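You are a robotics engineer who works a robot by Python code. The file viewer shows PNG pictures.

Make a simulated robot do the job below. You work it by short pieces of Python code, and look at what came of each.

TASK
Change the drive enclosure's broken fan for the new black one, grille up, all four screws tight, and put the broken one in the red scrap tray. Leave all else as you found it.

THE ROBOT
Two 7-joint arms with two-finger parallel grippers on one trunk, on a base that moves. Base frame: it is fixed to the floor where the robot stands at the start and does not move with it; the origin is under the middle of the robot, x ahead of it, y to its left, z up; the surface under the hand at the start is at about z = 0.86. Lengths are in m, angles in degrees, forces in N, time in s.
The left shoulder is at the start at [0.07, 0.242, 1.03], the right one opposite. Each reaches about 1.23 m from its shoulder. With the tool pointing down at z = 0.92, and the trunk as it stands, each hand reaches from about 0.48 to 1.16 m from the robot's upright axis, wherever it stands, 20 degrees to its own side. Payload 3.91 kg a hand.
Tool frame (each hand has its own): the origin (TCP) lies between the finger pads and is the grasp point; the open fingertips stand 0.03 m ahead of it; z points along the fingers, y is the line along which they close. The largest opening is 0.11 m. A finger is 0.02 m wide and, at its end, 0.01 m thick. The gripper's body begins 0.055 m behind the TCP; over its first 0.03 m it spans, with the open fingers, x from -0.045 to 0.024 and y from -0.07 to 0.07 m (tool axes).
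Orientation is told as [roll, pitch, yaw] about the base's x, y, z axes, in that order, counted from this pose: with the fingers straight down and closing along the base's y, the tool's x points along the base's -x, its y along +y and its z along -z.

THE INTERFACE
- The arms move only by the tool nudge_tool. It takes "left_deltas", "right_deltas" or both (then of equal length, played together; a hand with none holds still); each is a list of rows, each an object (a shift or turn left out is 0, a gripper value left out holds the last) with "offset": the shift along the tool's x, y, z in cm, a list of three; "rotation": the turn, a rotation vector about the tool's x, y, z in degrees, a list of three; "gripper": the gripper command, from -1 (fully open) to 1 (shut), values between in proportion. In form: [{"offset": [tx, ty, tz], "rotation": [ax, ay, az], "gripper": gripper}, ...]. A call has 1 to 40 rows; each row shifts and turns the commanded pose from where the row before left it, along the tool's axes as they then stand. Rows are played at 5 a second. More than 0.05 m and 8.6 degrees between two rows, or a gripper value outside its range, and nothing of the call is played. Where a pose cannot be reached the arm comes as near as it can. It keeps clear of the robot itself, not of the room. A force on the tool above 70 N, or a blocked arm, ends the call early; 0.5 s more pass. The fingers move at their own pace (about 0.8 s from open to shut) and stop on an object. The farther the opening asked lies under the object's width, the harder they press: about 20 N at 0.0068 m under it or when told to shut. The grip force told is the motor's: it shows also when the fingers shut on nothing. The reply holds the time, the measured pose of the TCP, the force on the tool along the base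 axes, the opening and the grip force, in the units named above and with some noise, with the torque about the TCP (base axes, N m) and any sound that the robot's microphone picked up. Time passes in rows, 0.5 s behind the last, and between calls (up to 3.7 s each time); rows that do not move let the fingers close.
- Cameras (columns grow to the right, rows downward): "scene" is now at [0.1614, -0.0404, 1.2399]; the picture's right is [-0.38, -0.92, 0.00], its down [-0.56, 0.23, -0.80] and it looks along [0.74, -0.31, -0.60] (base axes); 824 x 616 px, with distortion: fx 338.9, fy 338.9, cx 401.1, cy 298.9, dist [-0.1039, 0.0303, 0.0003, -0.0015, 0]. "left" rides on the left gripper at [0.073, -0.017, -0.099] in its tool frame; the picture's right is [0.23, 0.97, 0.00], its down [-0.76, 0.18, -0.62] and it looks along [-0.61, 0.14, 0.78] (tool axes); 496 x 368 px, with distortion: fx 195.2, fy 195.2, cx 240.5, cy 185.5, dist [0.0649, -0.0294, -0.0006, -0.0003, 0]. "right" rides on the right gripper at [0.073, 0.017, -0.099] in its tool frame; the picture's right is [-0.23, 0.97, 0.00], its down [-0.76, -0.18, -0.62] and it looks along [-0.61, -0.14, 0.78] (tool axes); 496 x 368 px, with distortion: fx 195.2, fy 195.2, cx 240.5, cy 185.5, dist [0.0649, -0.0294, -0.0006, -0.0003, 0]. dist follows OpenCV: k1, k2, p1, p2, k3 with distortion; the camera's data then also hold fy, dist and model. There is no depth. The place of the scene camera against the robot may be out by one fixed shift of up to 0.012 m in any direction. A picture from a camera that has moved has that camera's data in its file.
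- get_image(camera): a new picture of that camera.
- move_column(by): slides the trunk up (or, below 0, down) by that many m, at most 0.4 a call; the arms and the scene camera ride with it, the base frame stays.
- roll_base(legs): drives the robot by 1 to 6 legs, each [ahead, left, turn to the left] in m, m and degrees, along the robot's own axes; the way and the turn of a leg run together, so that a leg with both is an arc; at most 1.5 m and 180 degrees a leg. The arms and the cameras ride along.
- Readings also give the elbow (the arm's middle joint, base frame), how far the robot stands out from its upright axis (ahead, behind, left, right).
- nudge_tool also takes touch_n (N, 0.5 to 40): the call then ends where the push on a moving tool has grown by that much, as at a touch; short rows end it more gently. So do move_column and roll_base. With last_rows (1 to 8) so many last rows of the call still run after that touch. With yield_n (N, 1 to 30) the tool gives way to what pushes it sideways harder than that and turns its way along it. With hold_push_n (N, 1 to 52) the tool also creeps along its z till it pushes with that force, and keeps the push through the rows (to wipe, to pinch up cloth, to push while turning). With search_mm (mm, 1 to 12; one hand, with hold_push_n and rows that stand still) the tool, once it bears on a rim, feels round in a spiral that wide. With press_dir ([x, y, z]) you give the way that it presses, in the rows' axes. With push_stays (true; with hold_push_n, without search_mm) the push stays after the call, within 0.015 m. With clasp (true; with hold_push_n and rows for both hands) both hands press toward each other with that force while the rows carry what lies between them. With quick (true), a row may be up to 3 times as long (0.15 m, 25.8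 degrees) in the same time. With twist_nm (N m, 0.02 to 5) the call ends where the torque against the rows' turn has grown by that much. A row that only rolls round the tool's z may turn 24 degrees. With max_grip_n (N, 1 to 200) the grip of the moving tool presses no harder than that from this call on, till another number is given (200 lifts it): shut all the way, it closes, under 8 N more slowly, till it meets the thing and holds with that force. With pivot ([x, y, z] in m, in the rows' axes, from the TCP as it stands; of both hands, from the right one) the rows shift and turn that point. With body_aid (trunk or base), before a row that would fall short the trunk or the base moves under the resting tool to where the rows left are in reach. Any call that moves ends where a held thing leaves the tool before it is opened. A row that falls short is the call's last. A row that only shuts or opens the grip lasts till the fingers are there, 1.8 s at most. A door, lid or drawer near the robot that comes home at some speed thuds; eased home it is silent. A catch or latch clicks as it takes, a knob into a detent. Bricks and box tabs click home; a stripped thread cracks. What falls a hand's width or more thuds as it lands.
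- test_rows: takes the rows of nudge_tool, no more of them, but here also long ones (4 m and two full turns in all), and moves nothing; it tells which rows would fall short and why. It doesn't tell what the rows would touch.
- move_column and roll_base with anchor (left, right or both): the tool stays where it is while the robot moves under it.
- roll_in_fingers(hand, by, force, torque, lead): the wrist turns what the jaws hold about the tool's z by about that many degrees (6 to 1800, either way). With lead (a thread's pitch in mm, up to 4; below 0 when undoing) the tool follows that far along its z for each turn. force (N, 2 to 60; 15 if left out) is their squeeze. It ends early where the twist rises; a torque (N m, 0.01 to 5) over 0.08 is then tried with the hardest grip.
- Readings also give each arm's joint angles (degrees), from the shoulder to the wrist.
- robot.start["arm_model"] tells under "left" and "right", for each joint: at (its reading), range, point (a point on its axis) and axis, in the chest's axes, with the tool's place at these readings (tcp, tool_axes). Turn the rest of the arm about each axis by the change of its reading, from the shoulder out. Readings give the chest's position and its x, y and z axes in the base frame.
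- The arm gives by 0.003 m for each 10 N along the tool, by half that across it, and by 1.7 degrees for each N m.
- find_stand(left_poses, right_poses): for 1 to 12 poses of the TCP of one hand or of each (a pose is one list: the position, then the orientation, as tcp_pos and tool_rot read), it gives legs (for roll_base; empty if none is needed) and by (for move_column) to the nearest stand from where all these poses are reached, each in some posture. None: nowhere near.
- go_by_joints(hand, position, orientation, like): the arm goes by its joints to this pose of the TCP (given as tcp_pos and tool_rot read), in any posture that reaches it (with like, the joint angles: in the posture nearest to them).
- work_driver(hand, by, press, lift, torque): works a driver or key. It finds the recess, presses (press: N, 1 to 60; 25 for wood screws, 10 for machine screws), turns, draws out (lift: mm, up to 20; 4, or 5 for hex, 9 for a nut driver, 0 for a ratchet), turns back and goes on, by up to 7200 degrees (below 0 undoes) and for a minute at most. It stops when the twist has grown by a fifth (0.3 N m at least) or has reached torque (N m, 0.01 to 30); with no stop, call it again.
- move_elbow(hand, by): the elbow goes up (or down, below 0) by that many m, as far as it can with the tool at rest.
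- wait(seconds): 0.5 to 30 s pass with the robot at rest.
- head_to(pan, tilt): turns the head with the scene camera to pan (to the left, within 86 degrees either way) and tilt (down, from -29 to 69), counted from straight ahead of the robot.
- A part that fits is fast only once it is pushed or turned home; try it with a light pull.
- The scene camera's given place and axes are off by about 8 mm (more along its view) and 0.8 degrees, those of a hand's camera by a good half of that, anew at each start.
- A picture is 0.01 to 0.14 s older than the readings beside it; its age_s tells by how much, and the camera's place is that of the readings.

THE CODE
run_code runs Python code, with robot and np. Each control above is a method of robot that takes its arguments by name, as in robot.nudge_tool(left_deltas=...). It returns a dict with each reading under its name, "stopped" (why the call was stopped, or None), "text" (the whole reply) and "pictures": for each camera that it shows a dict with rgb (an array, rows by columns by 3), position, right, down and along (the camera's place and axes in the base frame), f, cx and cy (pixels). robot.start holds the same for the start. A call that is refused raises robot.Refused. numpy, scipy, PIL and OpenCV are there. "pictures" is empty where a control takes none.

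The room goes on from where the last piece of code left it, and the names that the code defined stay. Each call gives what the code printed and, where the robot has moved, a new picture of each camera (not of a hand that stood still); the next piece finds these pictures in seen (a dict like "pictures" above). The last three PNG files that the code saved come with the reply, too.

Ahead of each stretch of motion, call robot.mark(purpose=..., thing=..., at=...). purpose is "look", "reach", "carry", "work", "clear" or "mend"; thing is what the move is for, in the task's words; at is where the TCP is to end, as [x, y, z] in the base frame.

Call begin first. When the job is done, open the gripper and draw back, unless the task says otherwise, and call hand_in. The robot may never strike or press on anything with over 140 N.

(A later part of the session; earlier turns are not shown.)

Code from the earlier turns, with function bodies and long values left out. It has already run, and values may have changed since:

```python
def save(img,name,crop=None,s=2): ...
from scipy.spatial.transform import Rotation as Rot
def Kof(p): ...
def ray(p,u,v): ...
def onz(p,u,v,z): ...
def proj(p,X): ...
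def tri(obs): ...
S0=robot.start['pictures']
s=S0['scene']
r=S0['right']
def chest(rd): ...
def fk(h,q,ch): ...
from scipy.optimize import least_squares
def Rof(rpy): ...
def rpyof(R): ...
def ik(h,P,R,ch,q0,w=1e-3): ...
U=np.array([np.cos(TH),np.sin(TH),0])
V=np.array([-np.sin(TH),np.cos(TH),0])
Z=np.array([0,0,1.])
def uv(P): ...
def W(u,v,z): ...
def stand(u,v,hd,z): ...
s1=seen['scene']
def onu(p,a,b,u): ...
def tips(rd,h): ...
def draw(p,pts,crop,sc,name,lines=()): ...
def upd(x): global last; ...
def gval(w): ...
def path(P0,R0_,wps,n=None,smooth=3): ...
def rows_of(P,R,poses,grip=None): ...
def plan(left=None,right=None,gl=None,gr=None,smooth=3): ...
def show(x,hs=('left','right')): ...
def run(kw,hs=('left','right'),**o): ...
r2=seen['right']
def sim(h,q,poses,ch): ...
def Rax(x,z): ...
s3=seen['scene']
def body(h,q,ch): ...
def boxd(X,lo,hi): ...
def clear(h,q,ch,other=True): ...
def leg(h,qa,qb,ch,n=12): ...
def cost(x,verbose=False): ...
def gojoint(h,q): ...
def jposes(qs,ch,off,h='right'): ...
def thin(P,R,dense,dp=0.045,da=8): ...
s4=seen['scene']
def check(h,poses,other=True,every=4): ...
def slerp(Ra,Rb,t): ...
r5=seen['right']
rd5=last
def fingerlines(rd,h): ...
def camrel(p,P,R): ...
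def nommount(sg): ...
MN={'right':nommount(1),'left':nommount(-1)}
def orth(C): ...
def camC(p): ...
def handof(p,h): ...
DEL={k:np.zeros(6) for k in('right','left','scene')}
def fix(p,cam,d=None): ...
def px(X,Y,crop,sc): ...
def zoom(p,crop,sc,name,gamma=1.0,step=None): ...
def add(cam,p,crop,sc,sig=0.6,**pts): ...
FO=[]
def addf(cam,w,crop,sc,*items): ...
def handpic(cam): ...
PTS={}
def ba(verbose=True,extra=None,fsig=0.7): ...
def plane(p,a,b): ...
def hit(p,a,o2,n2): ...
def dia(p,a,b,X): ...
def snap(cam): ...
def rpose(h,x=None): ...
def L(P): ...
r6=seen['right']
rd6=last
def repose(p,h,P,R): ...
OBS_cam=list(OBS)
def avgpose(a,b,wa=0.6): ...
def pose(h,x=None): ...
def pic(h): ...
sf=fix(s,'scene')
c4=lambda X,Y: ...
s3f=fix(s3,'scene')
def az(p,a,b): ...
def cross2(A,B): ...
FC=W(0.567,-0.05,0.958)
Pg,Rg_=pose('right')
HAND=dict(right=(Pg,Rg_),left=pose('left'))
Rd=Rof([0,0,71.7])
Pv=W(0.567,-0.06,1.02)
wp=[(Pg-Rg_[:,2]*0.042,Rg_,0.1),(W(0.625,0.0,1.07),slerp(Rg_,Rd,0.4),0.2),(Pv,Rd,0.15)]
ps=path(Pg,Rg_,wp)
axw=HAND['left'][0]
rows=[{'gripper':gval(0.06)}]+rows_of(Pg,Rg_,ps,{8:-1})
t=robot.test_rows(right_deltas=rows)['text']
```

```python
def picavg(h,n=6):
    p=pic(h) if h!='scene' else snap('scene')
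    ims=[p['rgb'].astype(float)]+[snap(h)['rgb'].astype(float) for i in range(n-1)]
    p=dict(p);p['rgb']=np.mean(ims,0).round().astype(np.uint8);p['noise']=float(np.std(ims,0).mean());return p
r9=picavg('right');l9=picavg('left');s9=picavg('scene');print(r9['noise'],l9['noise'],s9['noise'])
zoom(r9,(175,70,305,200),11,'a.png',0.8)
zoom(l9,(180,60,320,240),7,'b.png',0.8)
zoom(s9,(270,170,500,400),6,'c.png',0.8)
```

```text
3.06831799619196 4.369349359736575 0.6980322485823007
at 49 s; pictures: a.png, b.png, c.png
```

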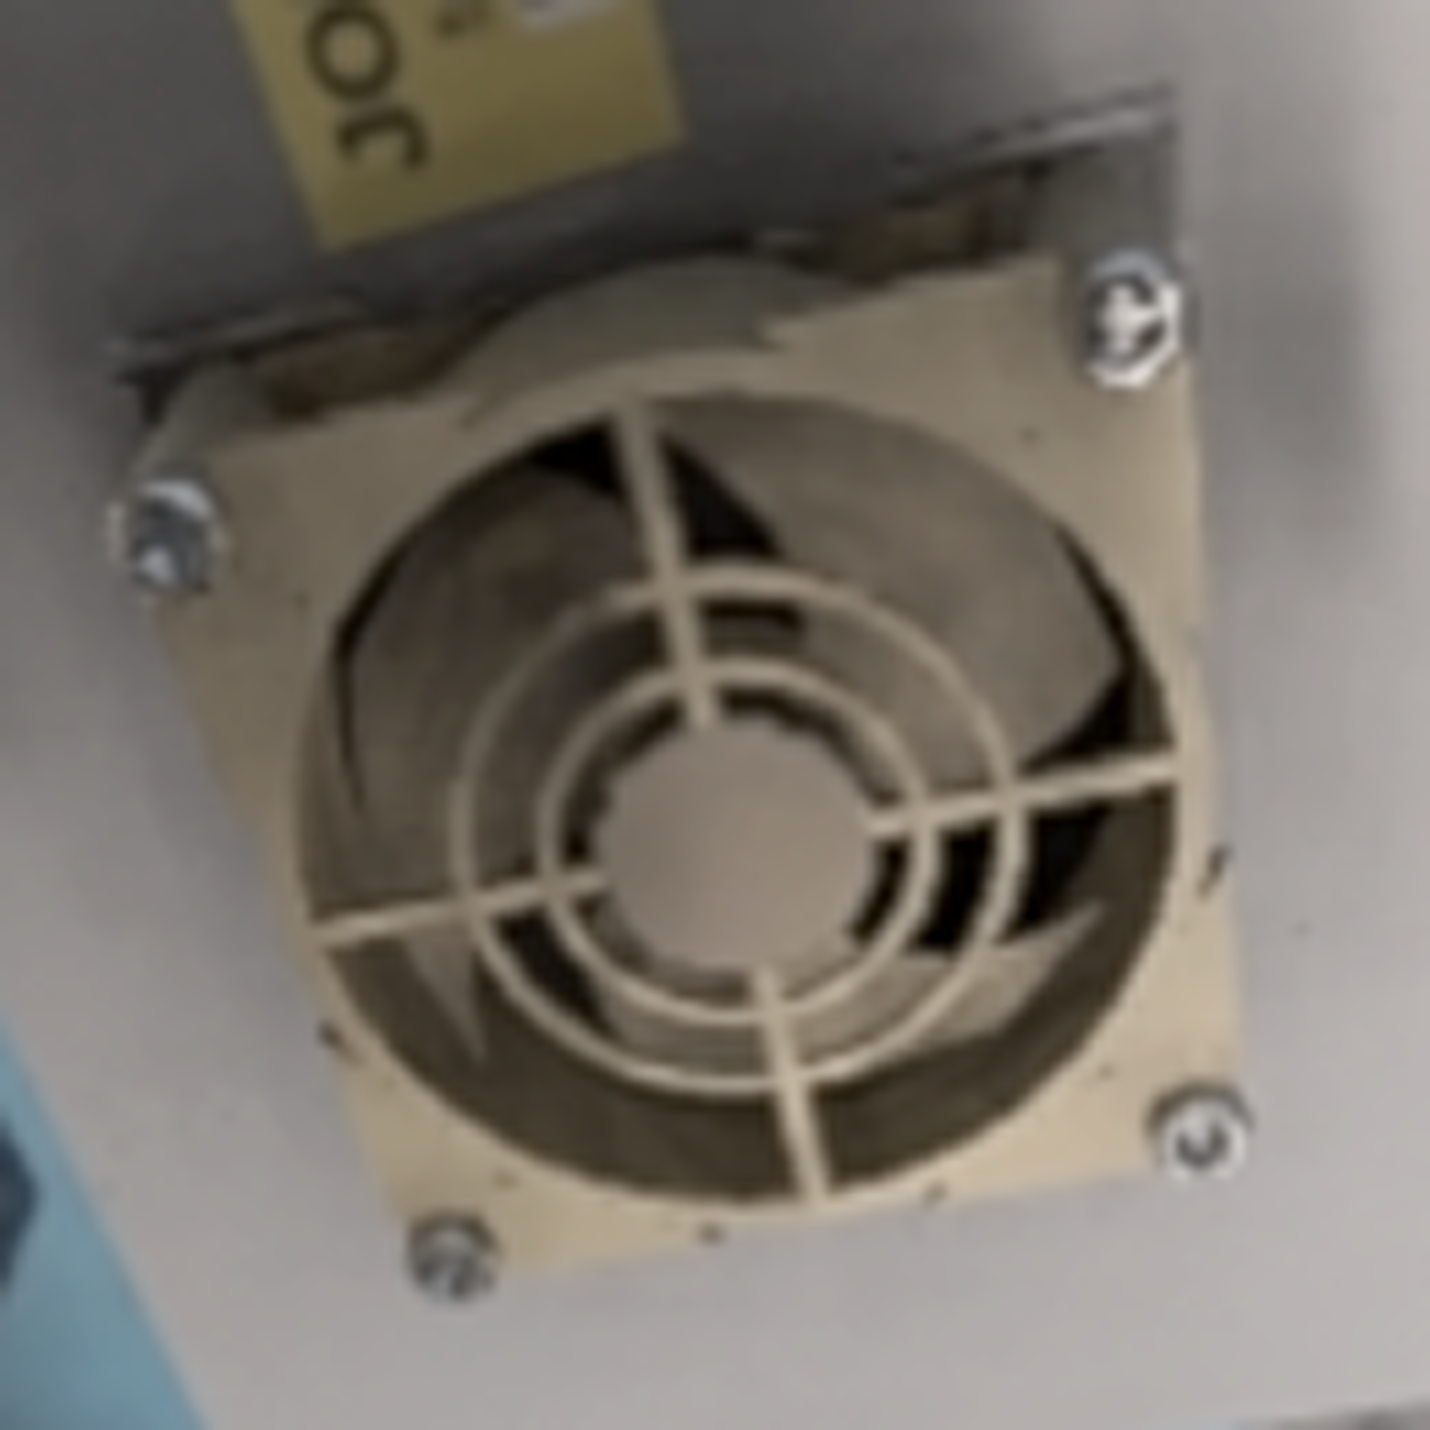

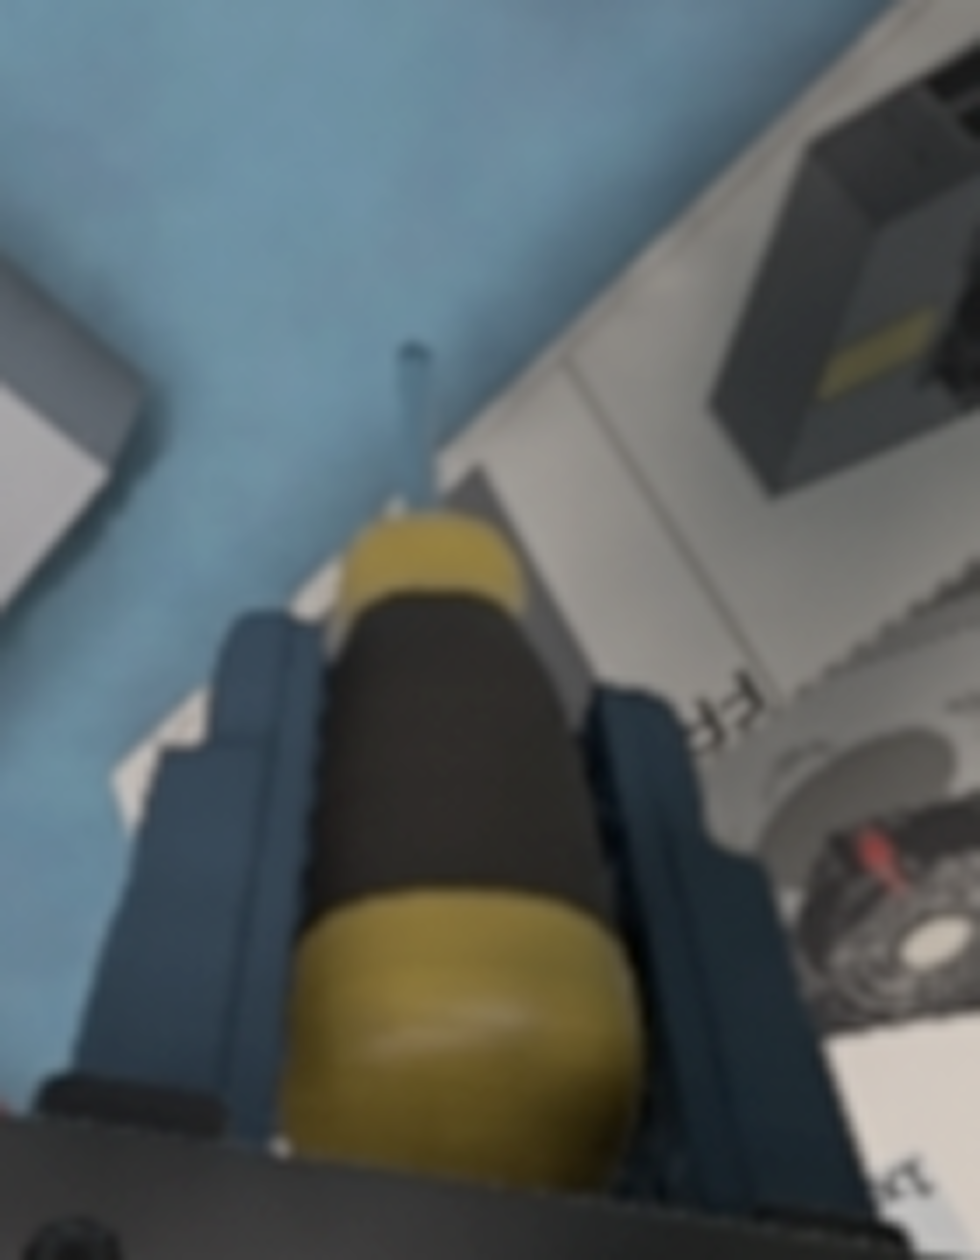

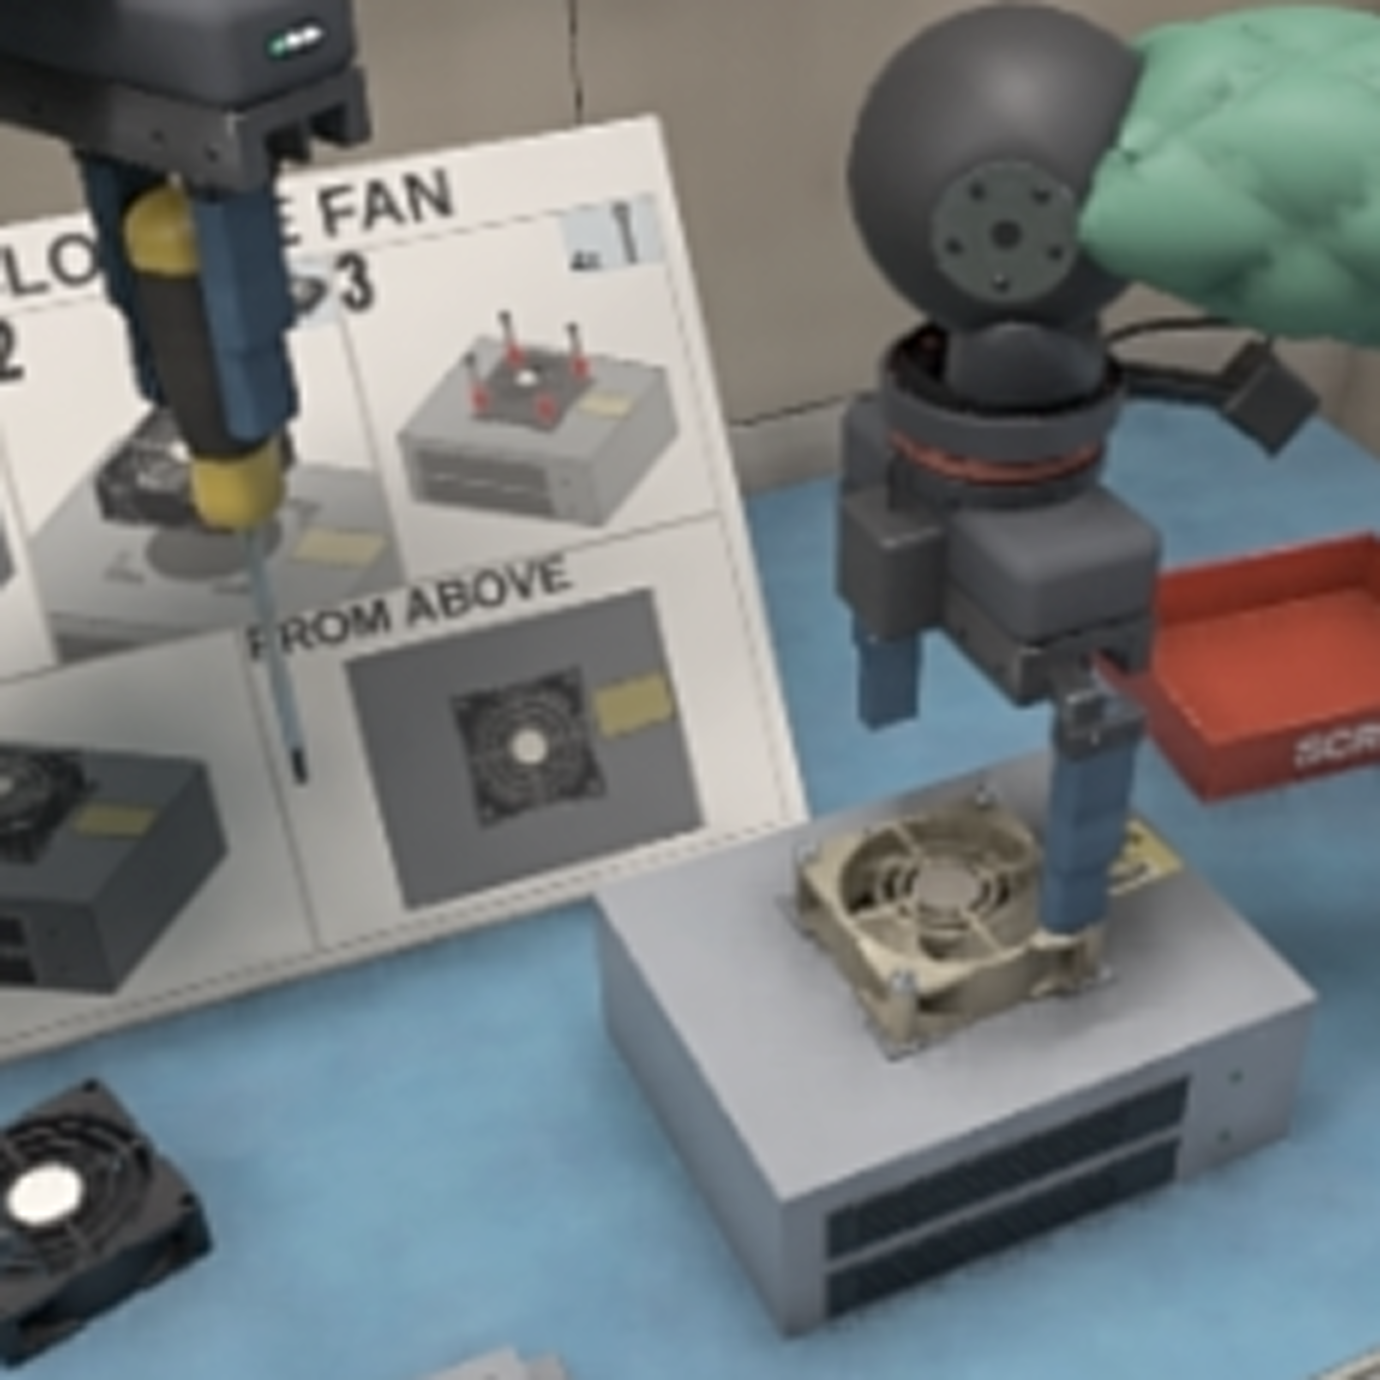

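```python
def fitsq(p,pts,side=0.0715,z=None,x0=None):
    """pts: dict of FL,FR,BL,BR -> px ; returns centre, yaw(table), residuals"""
    sg=dict(FL=(-1,1),FR=(-1,-1),BL=(1,1),BR=(1,-1))
    def P(x):
        c,s_=np.cos(x[3]),np.sin(x[3]);zz=x[2] if z is None else z
        return {n:W(x[0]+side/2*(a*c-b*s_),x[1]+side/2*(a*s_+b*c),zz) for n,(a,b) in sg.items()}
    f=lambda x:np.ravel([proj(p,P(x)[n])[0]-pts[n] for n in pts])
    o=least_squares(f,[0.567,-0.05,0.958,0] if x0 is None else x0,x_scale=[.001,.001,.001,.01])
    return o.x,P(o.x),o.fun.round(2)
c9=lambda X,Y:px(X,Y,(175,70),11)
h9=dict(BR=c9(167,537),FR=c9(1132,318),FL=c9(1200,1130),BL=c9(453,1255))
xs,SC,res=fitsq(fix(r9,'right'),h9);print(xs,np.degrees(xs[3]),res);print({n:uv(v) for n,v in SC.items()})
zoom(l9,(0,0,496,260),3,'a.png',0.8)
zoom(r9,(90,0,350,230),6,'b.png',0.8)
zoom(s9,(180,180,420,450),6,'c.png',0.8)
```

```text
[ 0.5688 -0.0503  0.9573 -0.0112] -0.6394835663294713 [ 0.44 -0.39 -0.42 -0.1   0.09  0.12 -0.08  0.52]
{'FL': array([ 0.5335, -0.0142,  0.9573]), 'FR': array([ 0.5327, -0.0856,  0.9573]), 'BL': array([ 0.605 , -0.015 ,  0.9573]), 'BR': array([ 0.6042, -0.0864,  0.9573])}
at 49 s; pictures: a.png, b.png, c.png
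```

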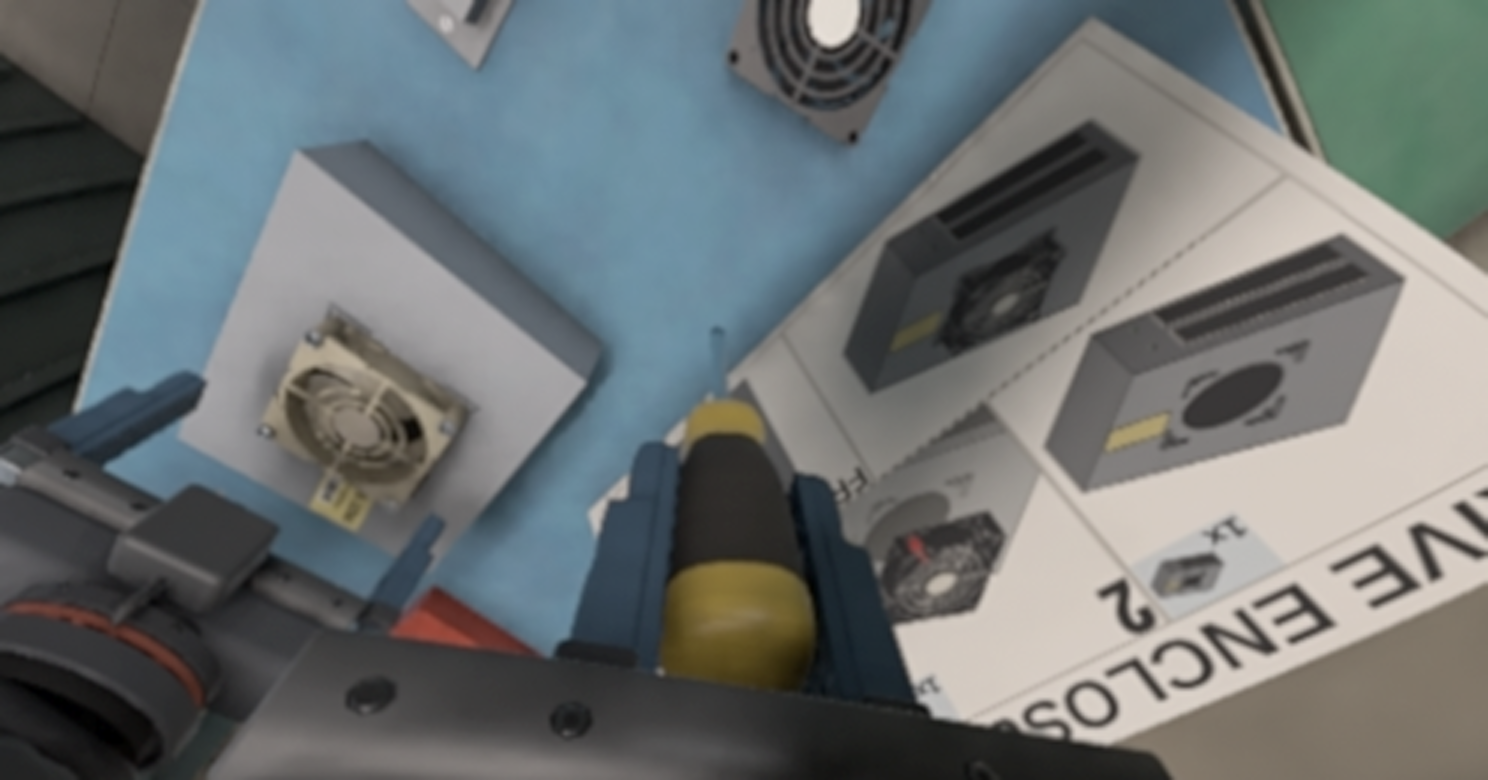

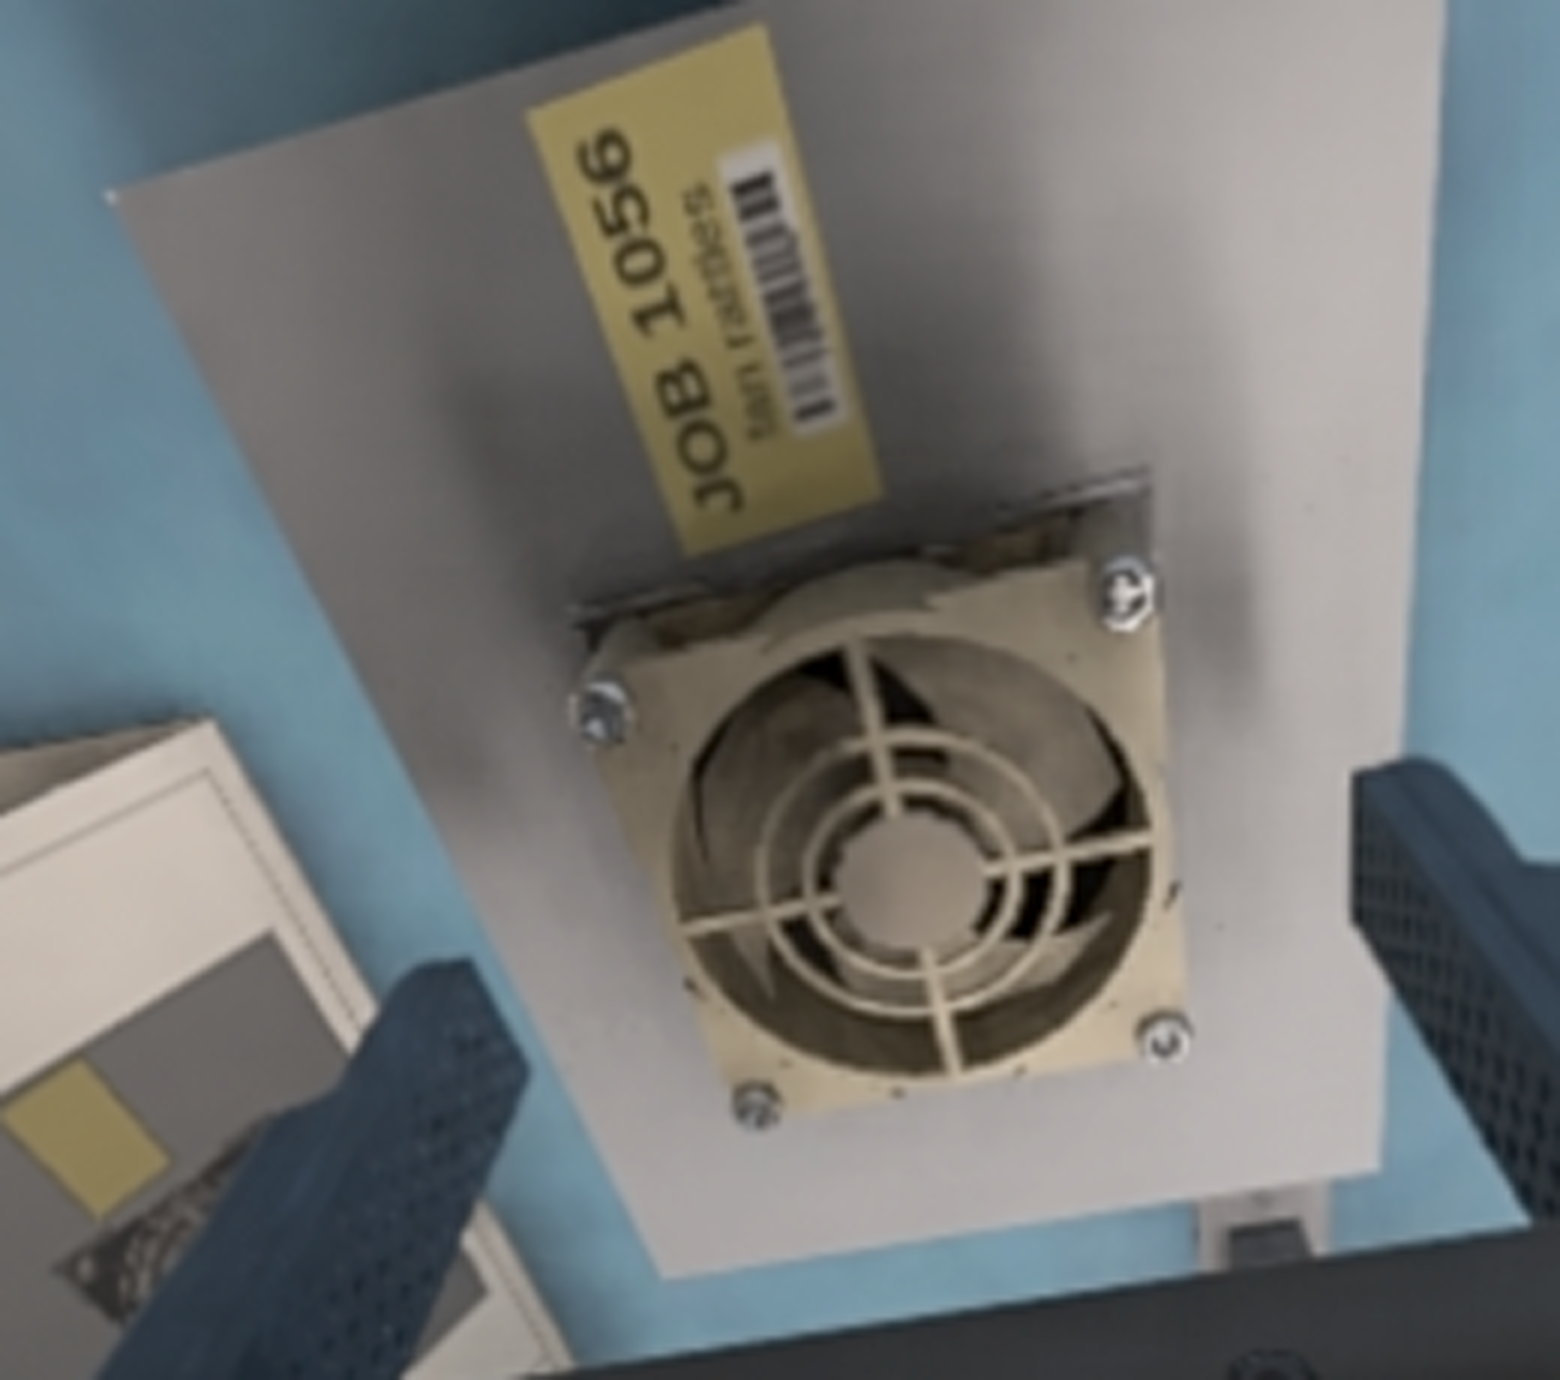

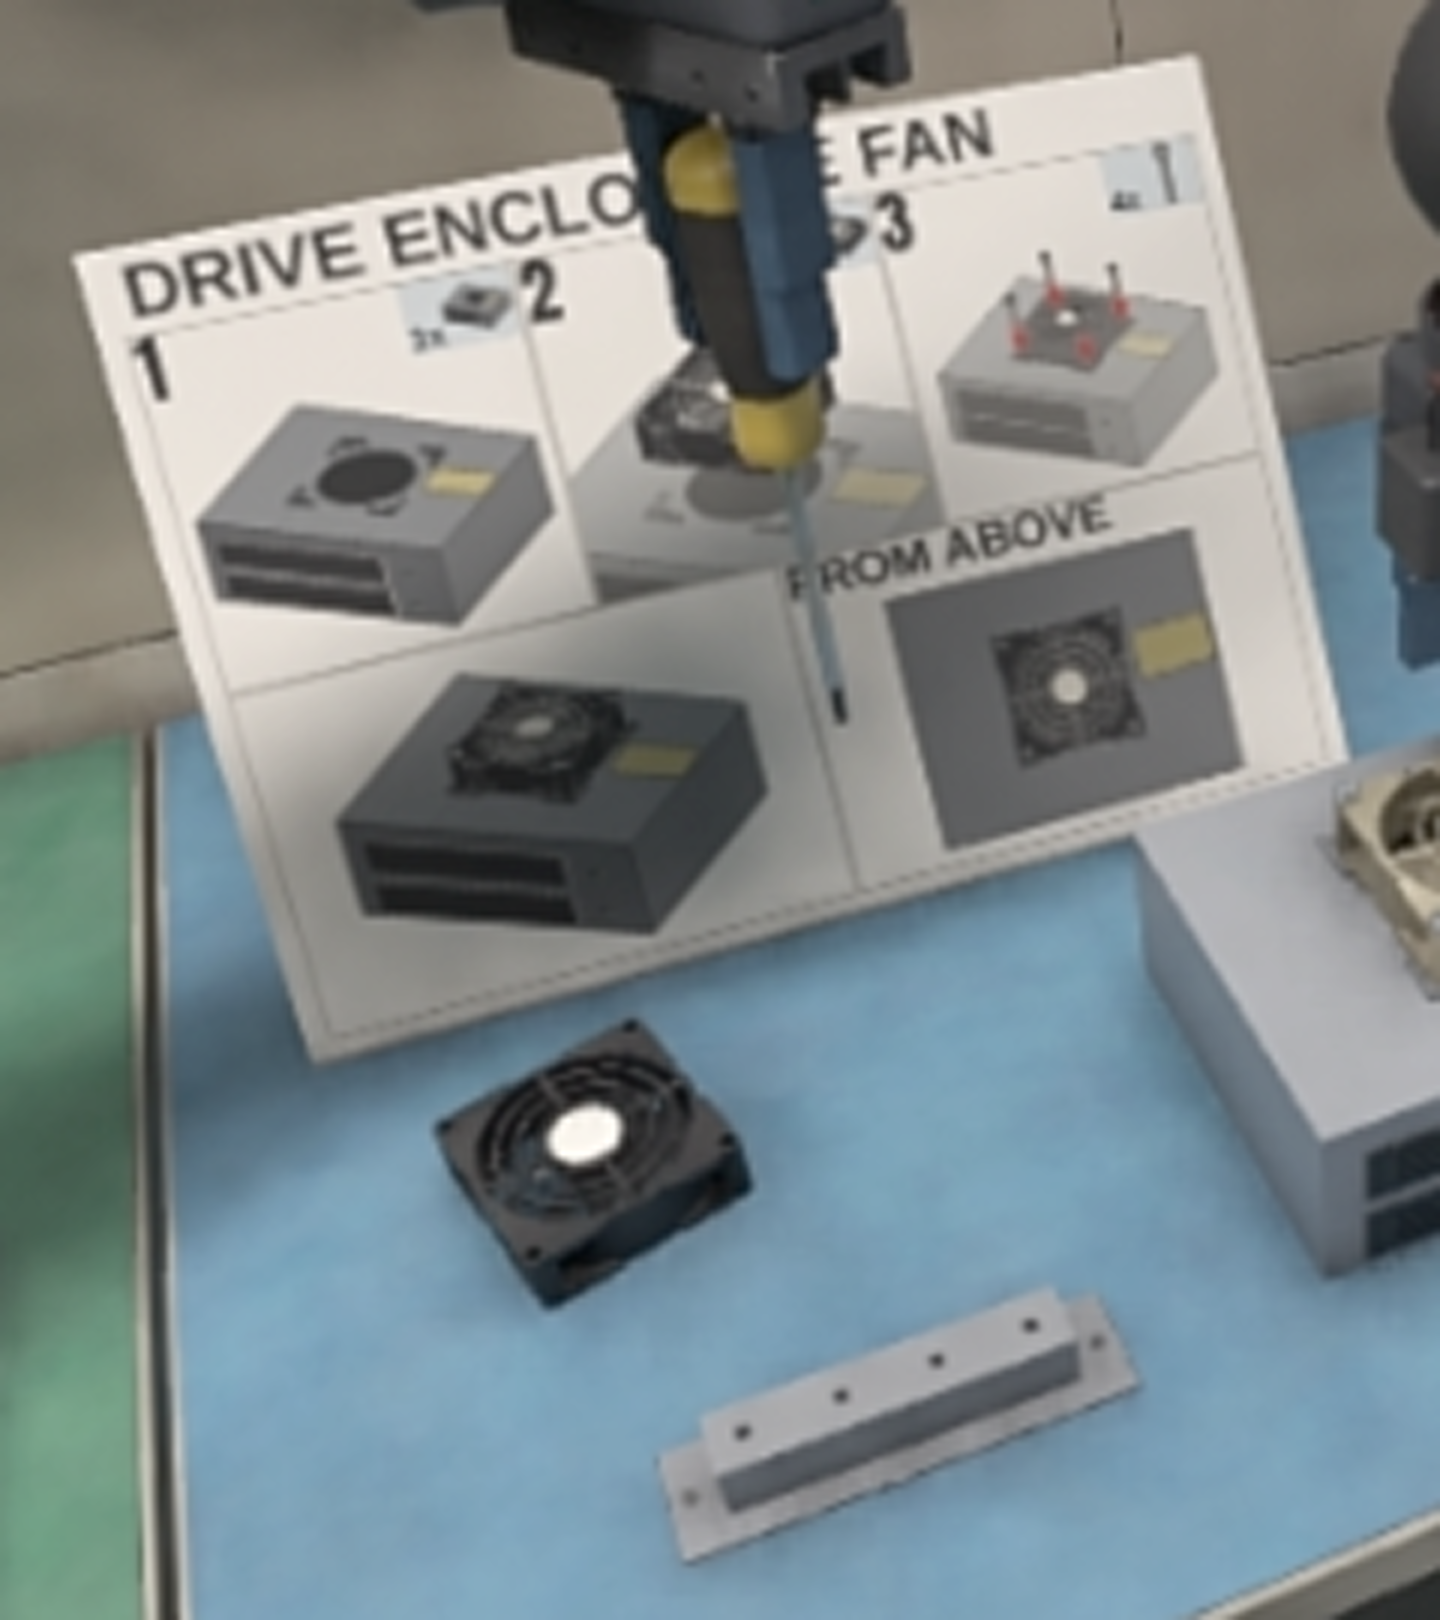

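```python
# use averaged poses for the early right pictures
early={}
for p0,rd_ in[(r,rpose('right',robot.start)),(r2,(W(0.6275,-0.3533,1.2368),Rof([0,0.1,-18.5]))),(r5,rpose('right',rd5)),(r6,rpose('right',rd6))]:
    early[id(p0)]=repose(p0,'right',*avgpose(rd_,handof(p0,'right')))
OBS=[(o[0],early.get(id(o[1]),o[1]))+o[2:] for o in OBS_cam]
add('right',r9,(90,0),6,0.4,eBR=(108,194),eBL=(663,1279),eFL=(1381,1168),lab1=(526,112),lab2=(765,22),lab3=(886,495),lab4=(690,558),bdBR=(212,716))
add('right',r9,(175,70),11,0.4,sBR=(167,537),sFR=(1132,318),sFL=(1200,1130),sBL=(453,1255))
add('right',early[id(r2)],(200,0),5,0.6,eBR=(790,306),eBL=(1424,163),bdBR=(888,425),sBR=(1087,80),sBL=(1333,37),lab1=(830,105))
add('left',l9,(0,0),3,0.6,eFL=(299,151),eBL=(588,383),eFR=(178,438),eFLb=(365,139),sFL=(314,339),sFR=(266,431),sBL=(448,427),nFR=(733,57),nBR=(853,137),bdBL=(1093,14),plBR=(478,70))
add('left',l9,(180,60),7,0.5,tip9=(414,345))
add('scene',s9,(180,180),6,0.4,bdTL=(72,256),bdTR=(1197,53),bdBL=(318,1064),nFL=(533,1253),nFR=(727,1139),nBR=(632,1026),nBL=(445,1127),plBR=(1097,1296),eFL=(1325,1143),eFLb=(1328,1277),eBL=(1134,836),tip9=(841,723),k1=(742,1433),k2=(841,1395),k3=(936,1360),k4=(1031,1325))
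add('scene',s9,(270,170),6,0.5,eFR=(1318,993),sFL=(903,980),sBL=(807,853),sBR=(986,795),trFL=(1211,744),trBR=(1373,533))
add('scene',s4,(350,220),7,0.5,eFL=(357,1032),eBL=(140,678),eBR=(693,502),eFR=(983,797),sFL=(498,777),sBL=(386,630),sBR=(595,566),sFR=(718,700))
add('scene',s,(170,110),3,0.5,bdTL=(74,76),bdBL=(104,548),eFL=(526,710),eFLb=(543,817),k1=(134,791),k2=(198,788),k3=(263,785),k4=(329,782))
add('scene',s1,(460,380),4,0.6,eFL=(836,630),eBL=(893,265),sFL=(1242,600),k1=(166,370),k2=(247,414),k3=(334,464),k4=(428,517),bdBL=(188,10),nBL=(205,76),nBR=(372,116),nFR=(353,220),nFL=(176,174))
PD={}
def projn(C,pos,p,X):
    Xc=(X-pos)@C;a=Xc[:,0]/Xc[:,2];b=Xc[:,1]/Xc[:,2];k1,k2,p1,p2,k3=p['dist'];r2_=a*a+b*b;f_=1+k1*r2_+k2*r2_**2
    return np.stack([p['f']*(a*f_+2*p1*a*b+p2*(r2_+2*a*a))+p['cx'],p['f']*(b*f_+p1*(r2_+2*b*b)+2*p2*a*b)+p['cy']],1)
def ba2(verbose=True,extra=None,fsig=0.7,only=None):
    cams=['right','left','scene'];cnt={}
    for o in OBS: cnt[o[2]]=cnt.get(o[2],0)+1
    names=sorted(n for n in cnt if cnt[n]>1);ob=[o for o in OBS if cnt[o[2]]>1];ni={n:i for i,n in enumerate(names)}
    pics={}
    for o in ob: pics.setdefault(id(o[1]),(o[0],o[1],[]))[2].append(o)
    pl=[(c,p,camC(p),np.array([ni[o[2]] for o in os]),np.array([o[3:5] for o in os]),np.array([o[5] for o in os])[:,None],os) for c,p,os in pics.values()]
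    X0=[PTS[n] if n in PTS else tri([(fix(o[1],o[0]),o[3],o[4]) for o in ob if o[2]==n])[0] for n in names]
    fo={c:(np.array([f[1] for f in FO if f[0]==c]),np.array([f[2:] for f in FO if f[0]==c])) for c in('right','left')}
    m=len(pl)
    def res(x,split=False):
        D={c:x[6*i:6*i+6] for i,c in enumerate(cams)};E=x[18:18+6*m].reshape(m,6);X=x[18+6*m:].reshape(-1,3);a=[];pr=[]
        for (c,p,C,idx,UV,sg,os),e in zip(pl,E):
            d=D[c]+e;a.append((projn(C@Rot.from_rotvec(d[3:]).as_matrix(),p['position']+C@d[:3],p,X[idx])-UV)/sg)
            pr.append(e/(np.r_[[.0008]*3,[.002]*3] if c!='scene' else np.r_[[.002]*3,[.003]*3]))
        b=[(projn(MN[c][1]@Rot.from_rotvec(D[c][3:]).as_matrix(),MN[c][0]+MN[c][1]@D[c][:3],S0[c],fo[c][0])-fo[c][1])/fsig for c in fo]
        pr+=[D[c]/np.r_[[.003 if c!='scene' else .008]*3,[.006 if c!='scene' else .01]*3] for c in cams]
        if split: return a,b
        return np.concatenate([k.ravel() for k in a+b+pr]+([np.ravel(extra(dict(zip(names,X)),{id(k[1]):e for k,e in zip(pl,E)}))] if extra else []))
    o=least_squares(res,np.r_[np.concatenate([DEL[c] for c in cams]),np.concatenate([PD.get(id(k[1]),np.zeros(6)) for k in pl]),np.ravel(X0)],x_scale=0.002,loss='soft_l1',max_nfev=30)
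    for i,c in enumerate(cams): DEL[c]=o.x[6*i:6*i+6].copy()
    for i,k in enumerate(pl): PD[id(k[1])]=o.x[18+6*i:24+6*i].copy()
    PTS.update(zip(names,o.x[18+6*m:].reshape(-1,3)))
    a,b=res(o.x,True)
    if verbose:
        for c in cams: print(c,(DEL[c][:3]*1000).round(1),np.degrees(DEL[c][3:]).round(2))
        for k,e in zip(pl,a):
            e=e*k[5];d=PD[id(k[1])];print(k[0],len(e),'rms',np.sqrt((e**2).mean()).round(2),(k[2]@d[:3]*1000).round(1),np.degrees(d[3:]).round(2),[(o_[2],ee.round(1).tolist()) for o_,ee in zip(k[6],e) if abs(ee).max()>1])
        for n in (only or names): print(n,uv(PTS[n]))
        print('fingers',[(k*fsig).round(1).tolist() for k in b])
def fixb(p,cam): return fix(p,cam,DEL[cam]+PD.get(id(p),0))
ba2()
P,R=handof(l9,'left');print('tip in hand',R.T@(PTS['tip9']-P))
```

```text
right [ 0.7  0.5 -1.1] [-0.12 -0.09 -0.24]
left [-1.7 -3.6 -6.7] [ 0.2  -0.14 -0.01]
scene [ 8.6  2.5 14.5] [0.78 0.07 0.94]
right 5 rms 0.1 [-0.2  0.3 -0.1] [0.03 0.01 0.02] []
right 6 rms 0.18 [ 0.1 -0.  -0.2] [ 0.01 -0.   -0.01] []
right 12 rms 0.37 [0.1 0.1 0.1] [-0.03 -0.01  0.  ] []
scene 14 rms 0.29 [0.4 0.1 0.3] [-0.01 -0.12 -0.01] []
right 1 rms 0.05 [-0.2 -0.4  0. ] [ 0.02 -0.    0.  ] []
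right 9 rms 0.13 [-0.3 -0.1 -0. ] [ 0.02  0.01 -0.02] []
left 12 rms 0.23 [0.2 0.5 0.4] [ 0.03  0.03 -0.05] []
scene 21 rms 0.19 [ 1.1  0.1 -0.2] [ 0.02 -0.08  0.07] []
scene 8 rms 0.11 [ 0.7 -0.1 -0.1] [ 0.02  0.05 -0.01] []
scene 12 rms 0.21 [-0.2 -3.1 -1.1] [0.01 0.17 0.  ] []
bdBL [0.7365 0.3449 0.8625]
bdBR [ 0.7185 -0.075   0.8627]
bdTL [0.8894 0.3401 1.1236]
dblack [ 0.8457 -0.2436  0.8654]
dhole [ 0.8383 -0.4181  0.8867]
dtip [ 0.8467 -0.2286  0.8617]
eBL [0.6492 0.048  0.9305]
eBR [ 0.6477 -0.1513  0.9309]
eFL [0.4895 0.0491 0.9306]
eFLb [0.4886 0.0487 0.8632]
eFR [ 0.4876 -0.1508  0.9321]
k1 [0.5008 0.2351 0.8825]
k2 [0.5001 0.2049 0.8835]
k3 [0.5003 0.175  0.8829]
k4 [0.4997 0.1447 0.8831]
lab1 [ 0.5941 -0.1473  0.9312]
nBL [0.663  0.3011 0.883 ]
nBR [0.6831 0.2316 0.8827]
nFL [0.5986 0.282  0.879 ]
nFR [0.6149 0.2125 0.8829]
plBR [0.5189 0.1176 0.858 ]
sBL [ 0.6044 -0.016   0.9572]
sBR [ 0.6038 -0.0868  0.9583]
sFL [ 0.5333 -0.0157  0.9582]
sFR [ 0.5323 -0.0861  0.9585]
tip9 [0.6721 0.1382 0.9961]
trBL [ 0.7924 -0.2519  0.8913]
trBR [ 0.7716 -0.4103  0.8906]
trFL [ 0.6632 -0.2362  0.8909]
trFR [ 0.6429 -0.3936  0.891 ]
fingers [[[-0.6, 0.0], [0.6, 0.2], [0.0, -0.1], [-0.0, 0.5], [-0.0, -0.5], [0.8, 0.8], [-1.1, -0.1]], [[0.9, -0.4], [-0.4, -0.4], [-1.2, 1.4], [0.2, -0.5], [0.1, -0.1], [-0.3, 1.5]]]
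tip in hand [-0.0016 -0.0039  0.1698]
at 49 s; pictures: none, as the robot has not moved
```

```python
TIP=np.array([-0.0016,-0.0039,0.170])
SC={n:PTS['s'+n].copy() for n in('FL','FR','BL','BR')}
for n in SC: SC[n][2]=0.9595
FC=np.mean(list(SC.values()),0);print(uv(FC))
tl=np.radians(42);zt=V*np.sin(tl)-Z*np.cos(tl);Rw=Rax(-V,zt)
Pw=FC+W(0.017,-0.235,0.105)-Rw@MN['right'][0];print(uv(Pw),uv(Pw-zt*0.19))
Pr,Rr=pose('right')
wr=[(Pw,Rw,0.12,38)]
check('right',path(Pr,Rr,wr),other=False)
RD=Rof([0,0,-100])
Pt=SC['BL']+Z*0.011-RD@TIP
wl=[(Pt+Z*0.015+V*0.03,RD,0.12),(Pt,RD,0.06)]
check('left',path(*pose('left'),wl),other=False)
kw=plan(left=wl,right=wr);t=robot.test_rows(**kw)['text'];print(t,len(kw['left_deltas']))
if t.startswith('every'):
    robot.mark(purpose='carry',thing='screwdriver to the back left screw',at=L(Pt))
    x=run(kw)
    r10=picavg('right');l10=picavg('left')
    Pl,Rl=handof(l10,'left');T=Pl+Rl@TIP
    draw(fix(r10,'right'),[T]+list(SC.values()),(170,40,330,200),9,'a.png')
    draw(fix(l10,'left'),[T]+list(SC.values()),(170,60,290,180),10,'b.png')
```

```text
[ 0.5685 -0.0512  0.9595]
[ 0.6025 -0.1656  1.0398] [ 0.6025 -0.2928  1.181 ]
clear [-0.018  0.312  0.295  0.094  0.023  0.103] maxerr 0.0
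    [ 94.  70. -94. 125.  92. -87. -35.] [ 0.25 -0.46  1.22]
    [ 90.  79. -91. 117. 113. -73. -56.] [ 0.16 -0.49  1.21]
    [ 87.  82. -90. 111. 127. -70. -69.] [ 0.14 -0.5   1.21]
clear [0.465 0.232 0.092 0.044 0.145 0.225] maxerr 0.0
    [ 99.  15. -84.  95.  99. -97.  20.] [0.55 0.62 1.3 ]
    [ 98.   8. -84.  94.  99. -96.  13.] [0.56 0.55 1.3 ]
    [ 98.   1. -84.  91.  98. -96.   9.] [0.56 0.49 1.29]
    [ 97.   0. -85.  90.  98. -95.   9.] [0.56 0.48 1.29]
every row is in reach 11
t 50.2 stopped stopped in row 5 (right hand): the arm was blocked (forearm on something outside); the commanded pose is now the measured one
left uv [0.6454 0.0876 1.163 ] rot [-0.3, 0.3, -87.9] F [0.6, 0.8, -0.3] T [0.02, 0.02, -0.01] w 0.0295 19.1 q [98.3, 10.2, -84.1, 94.7, 98.5, -96.7, 15.9] elb [0.56  0.578 1.295]
right uv [ 0.5721 -0.0891  1.0266] rot [-0.4, -12.0, 72.1] F [0.2, 0.6, 0.7] T [-0.02, 0.01, -0.02] w 0.1096 0.1 q [92.1, 74.5, -91.6, 123.4, 97.8, -80.7, -42.2] elb [ 0.205 -0.474  1.22 ]
  > left joints allow a turn about the tool's z of: [180.0, -160.0]
  > right joints allow a turn about the tool's z of: [210.0, -120.0]
  > the right forearm leant on something, up to 51 N
  > hardest press of base, trunk or arm so far: 40 N
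  > stops so far: 2
  > stopped in row 5 (right hand): the arm was blocked (forearm on something outside); the commanded pose is now the measured one
at 50 s; hardest press of base, trunk or arm so far: 40 N; pictures: scene, right, left, a.png, b.png
```

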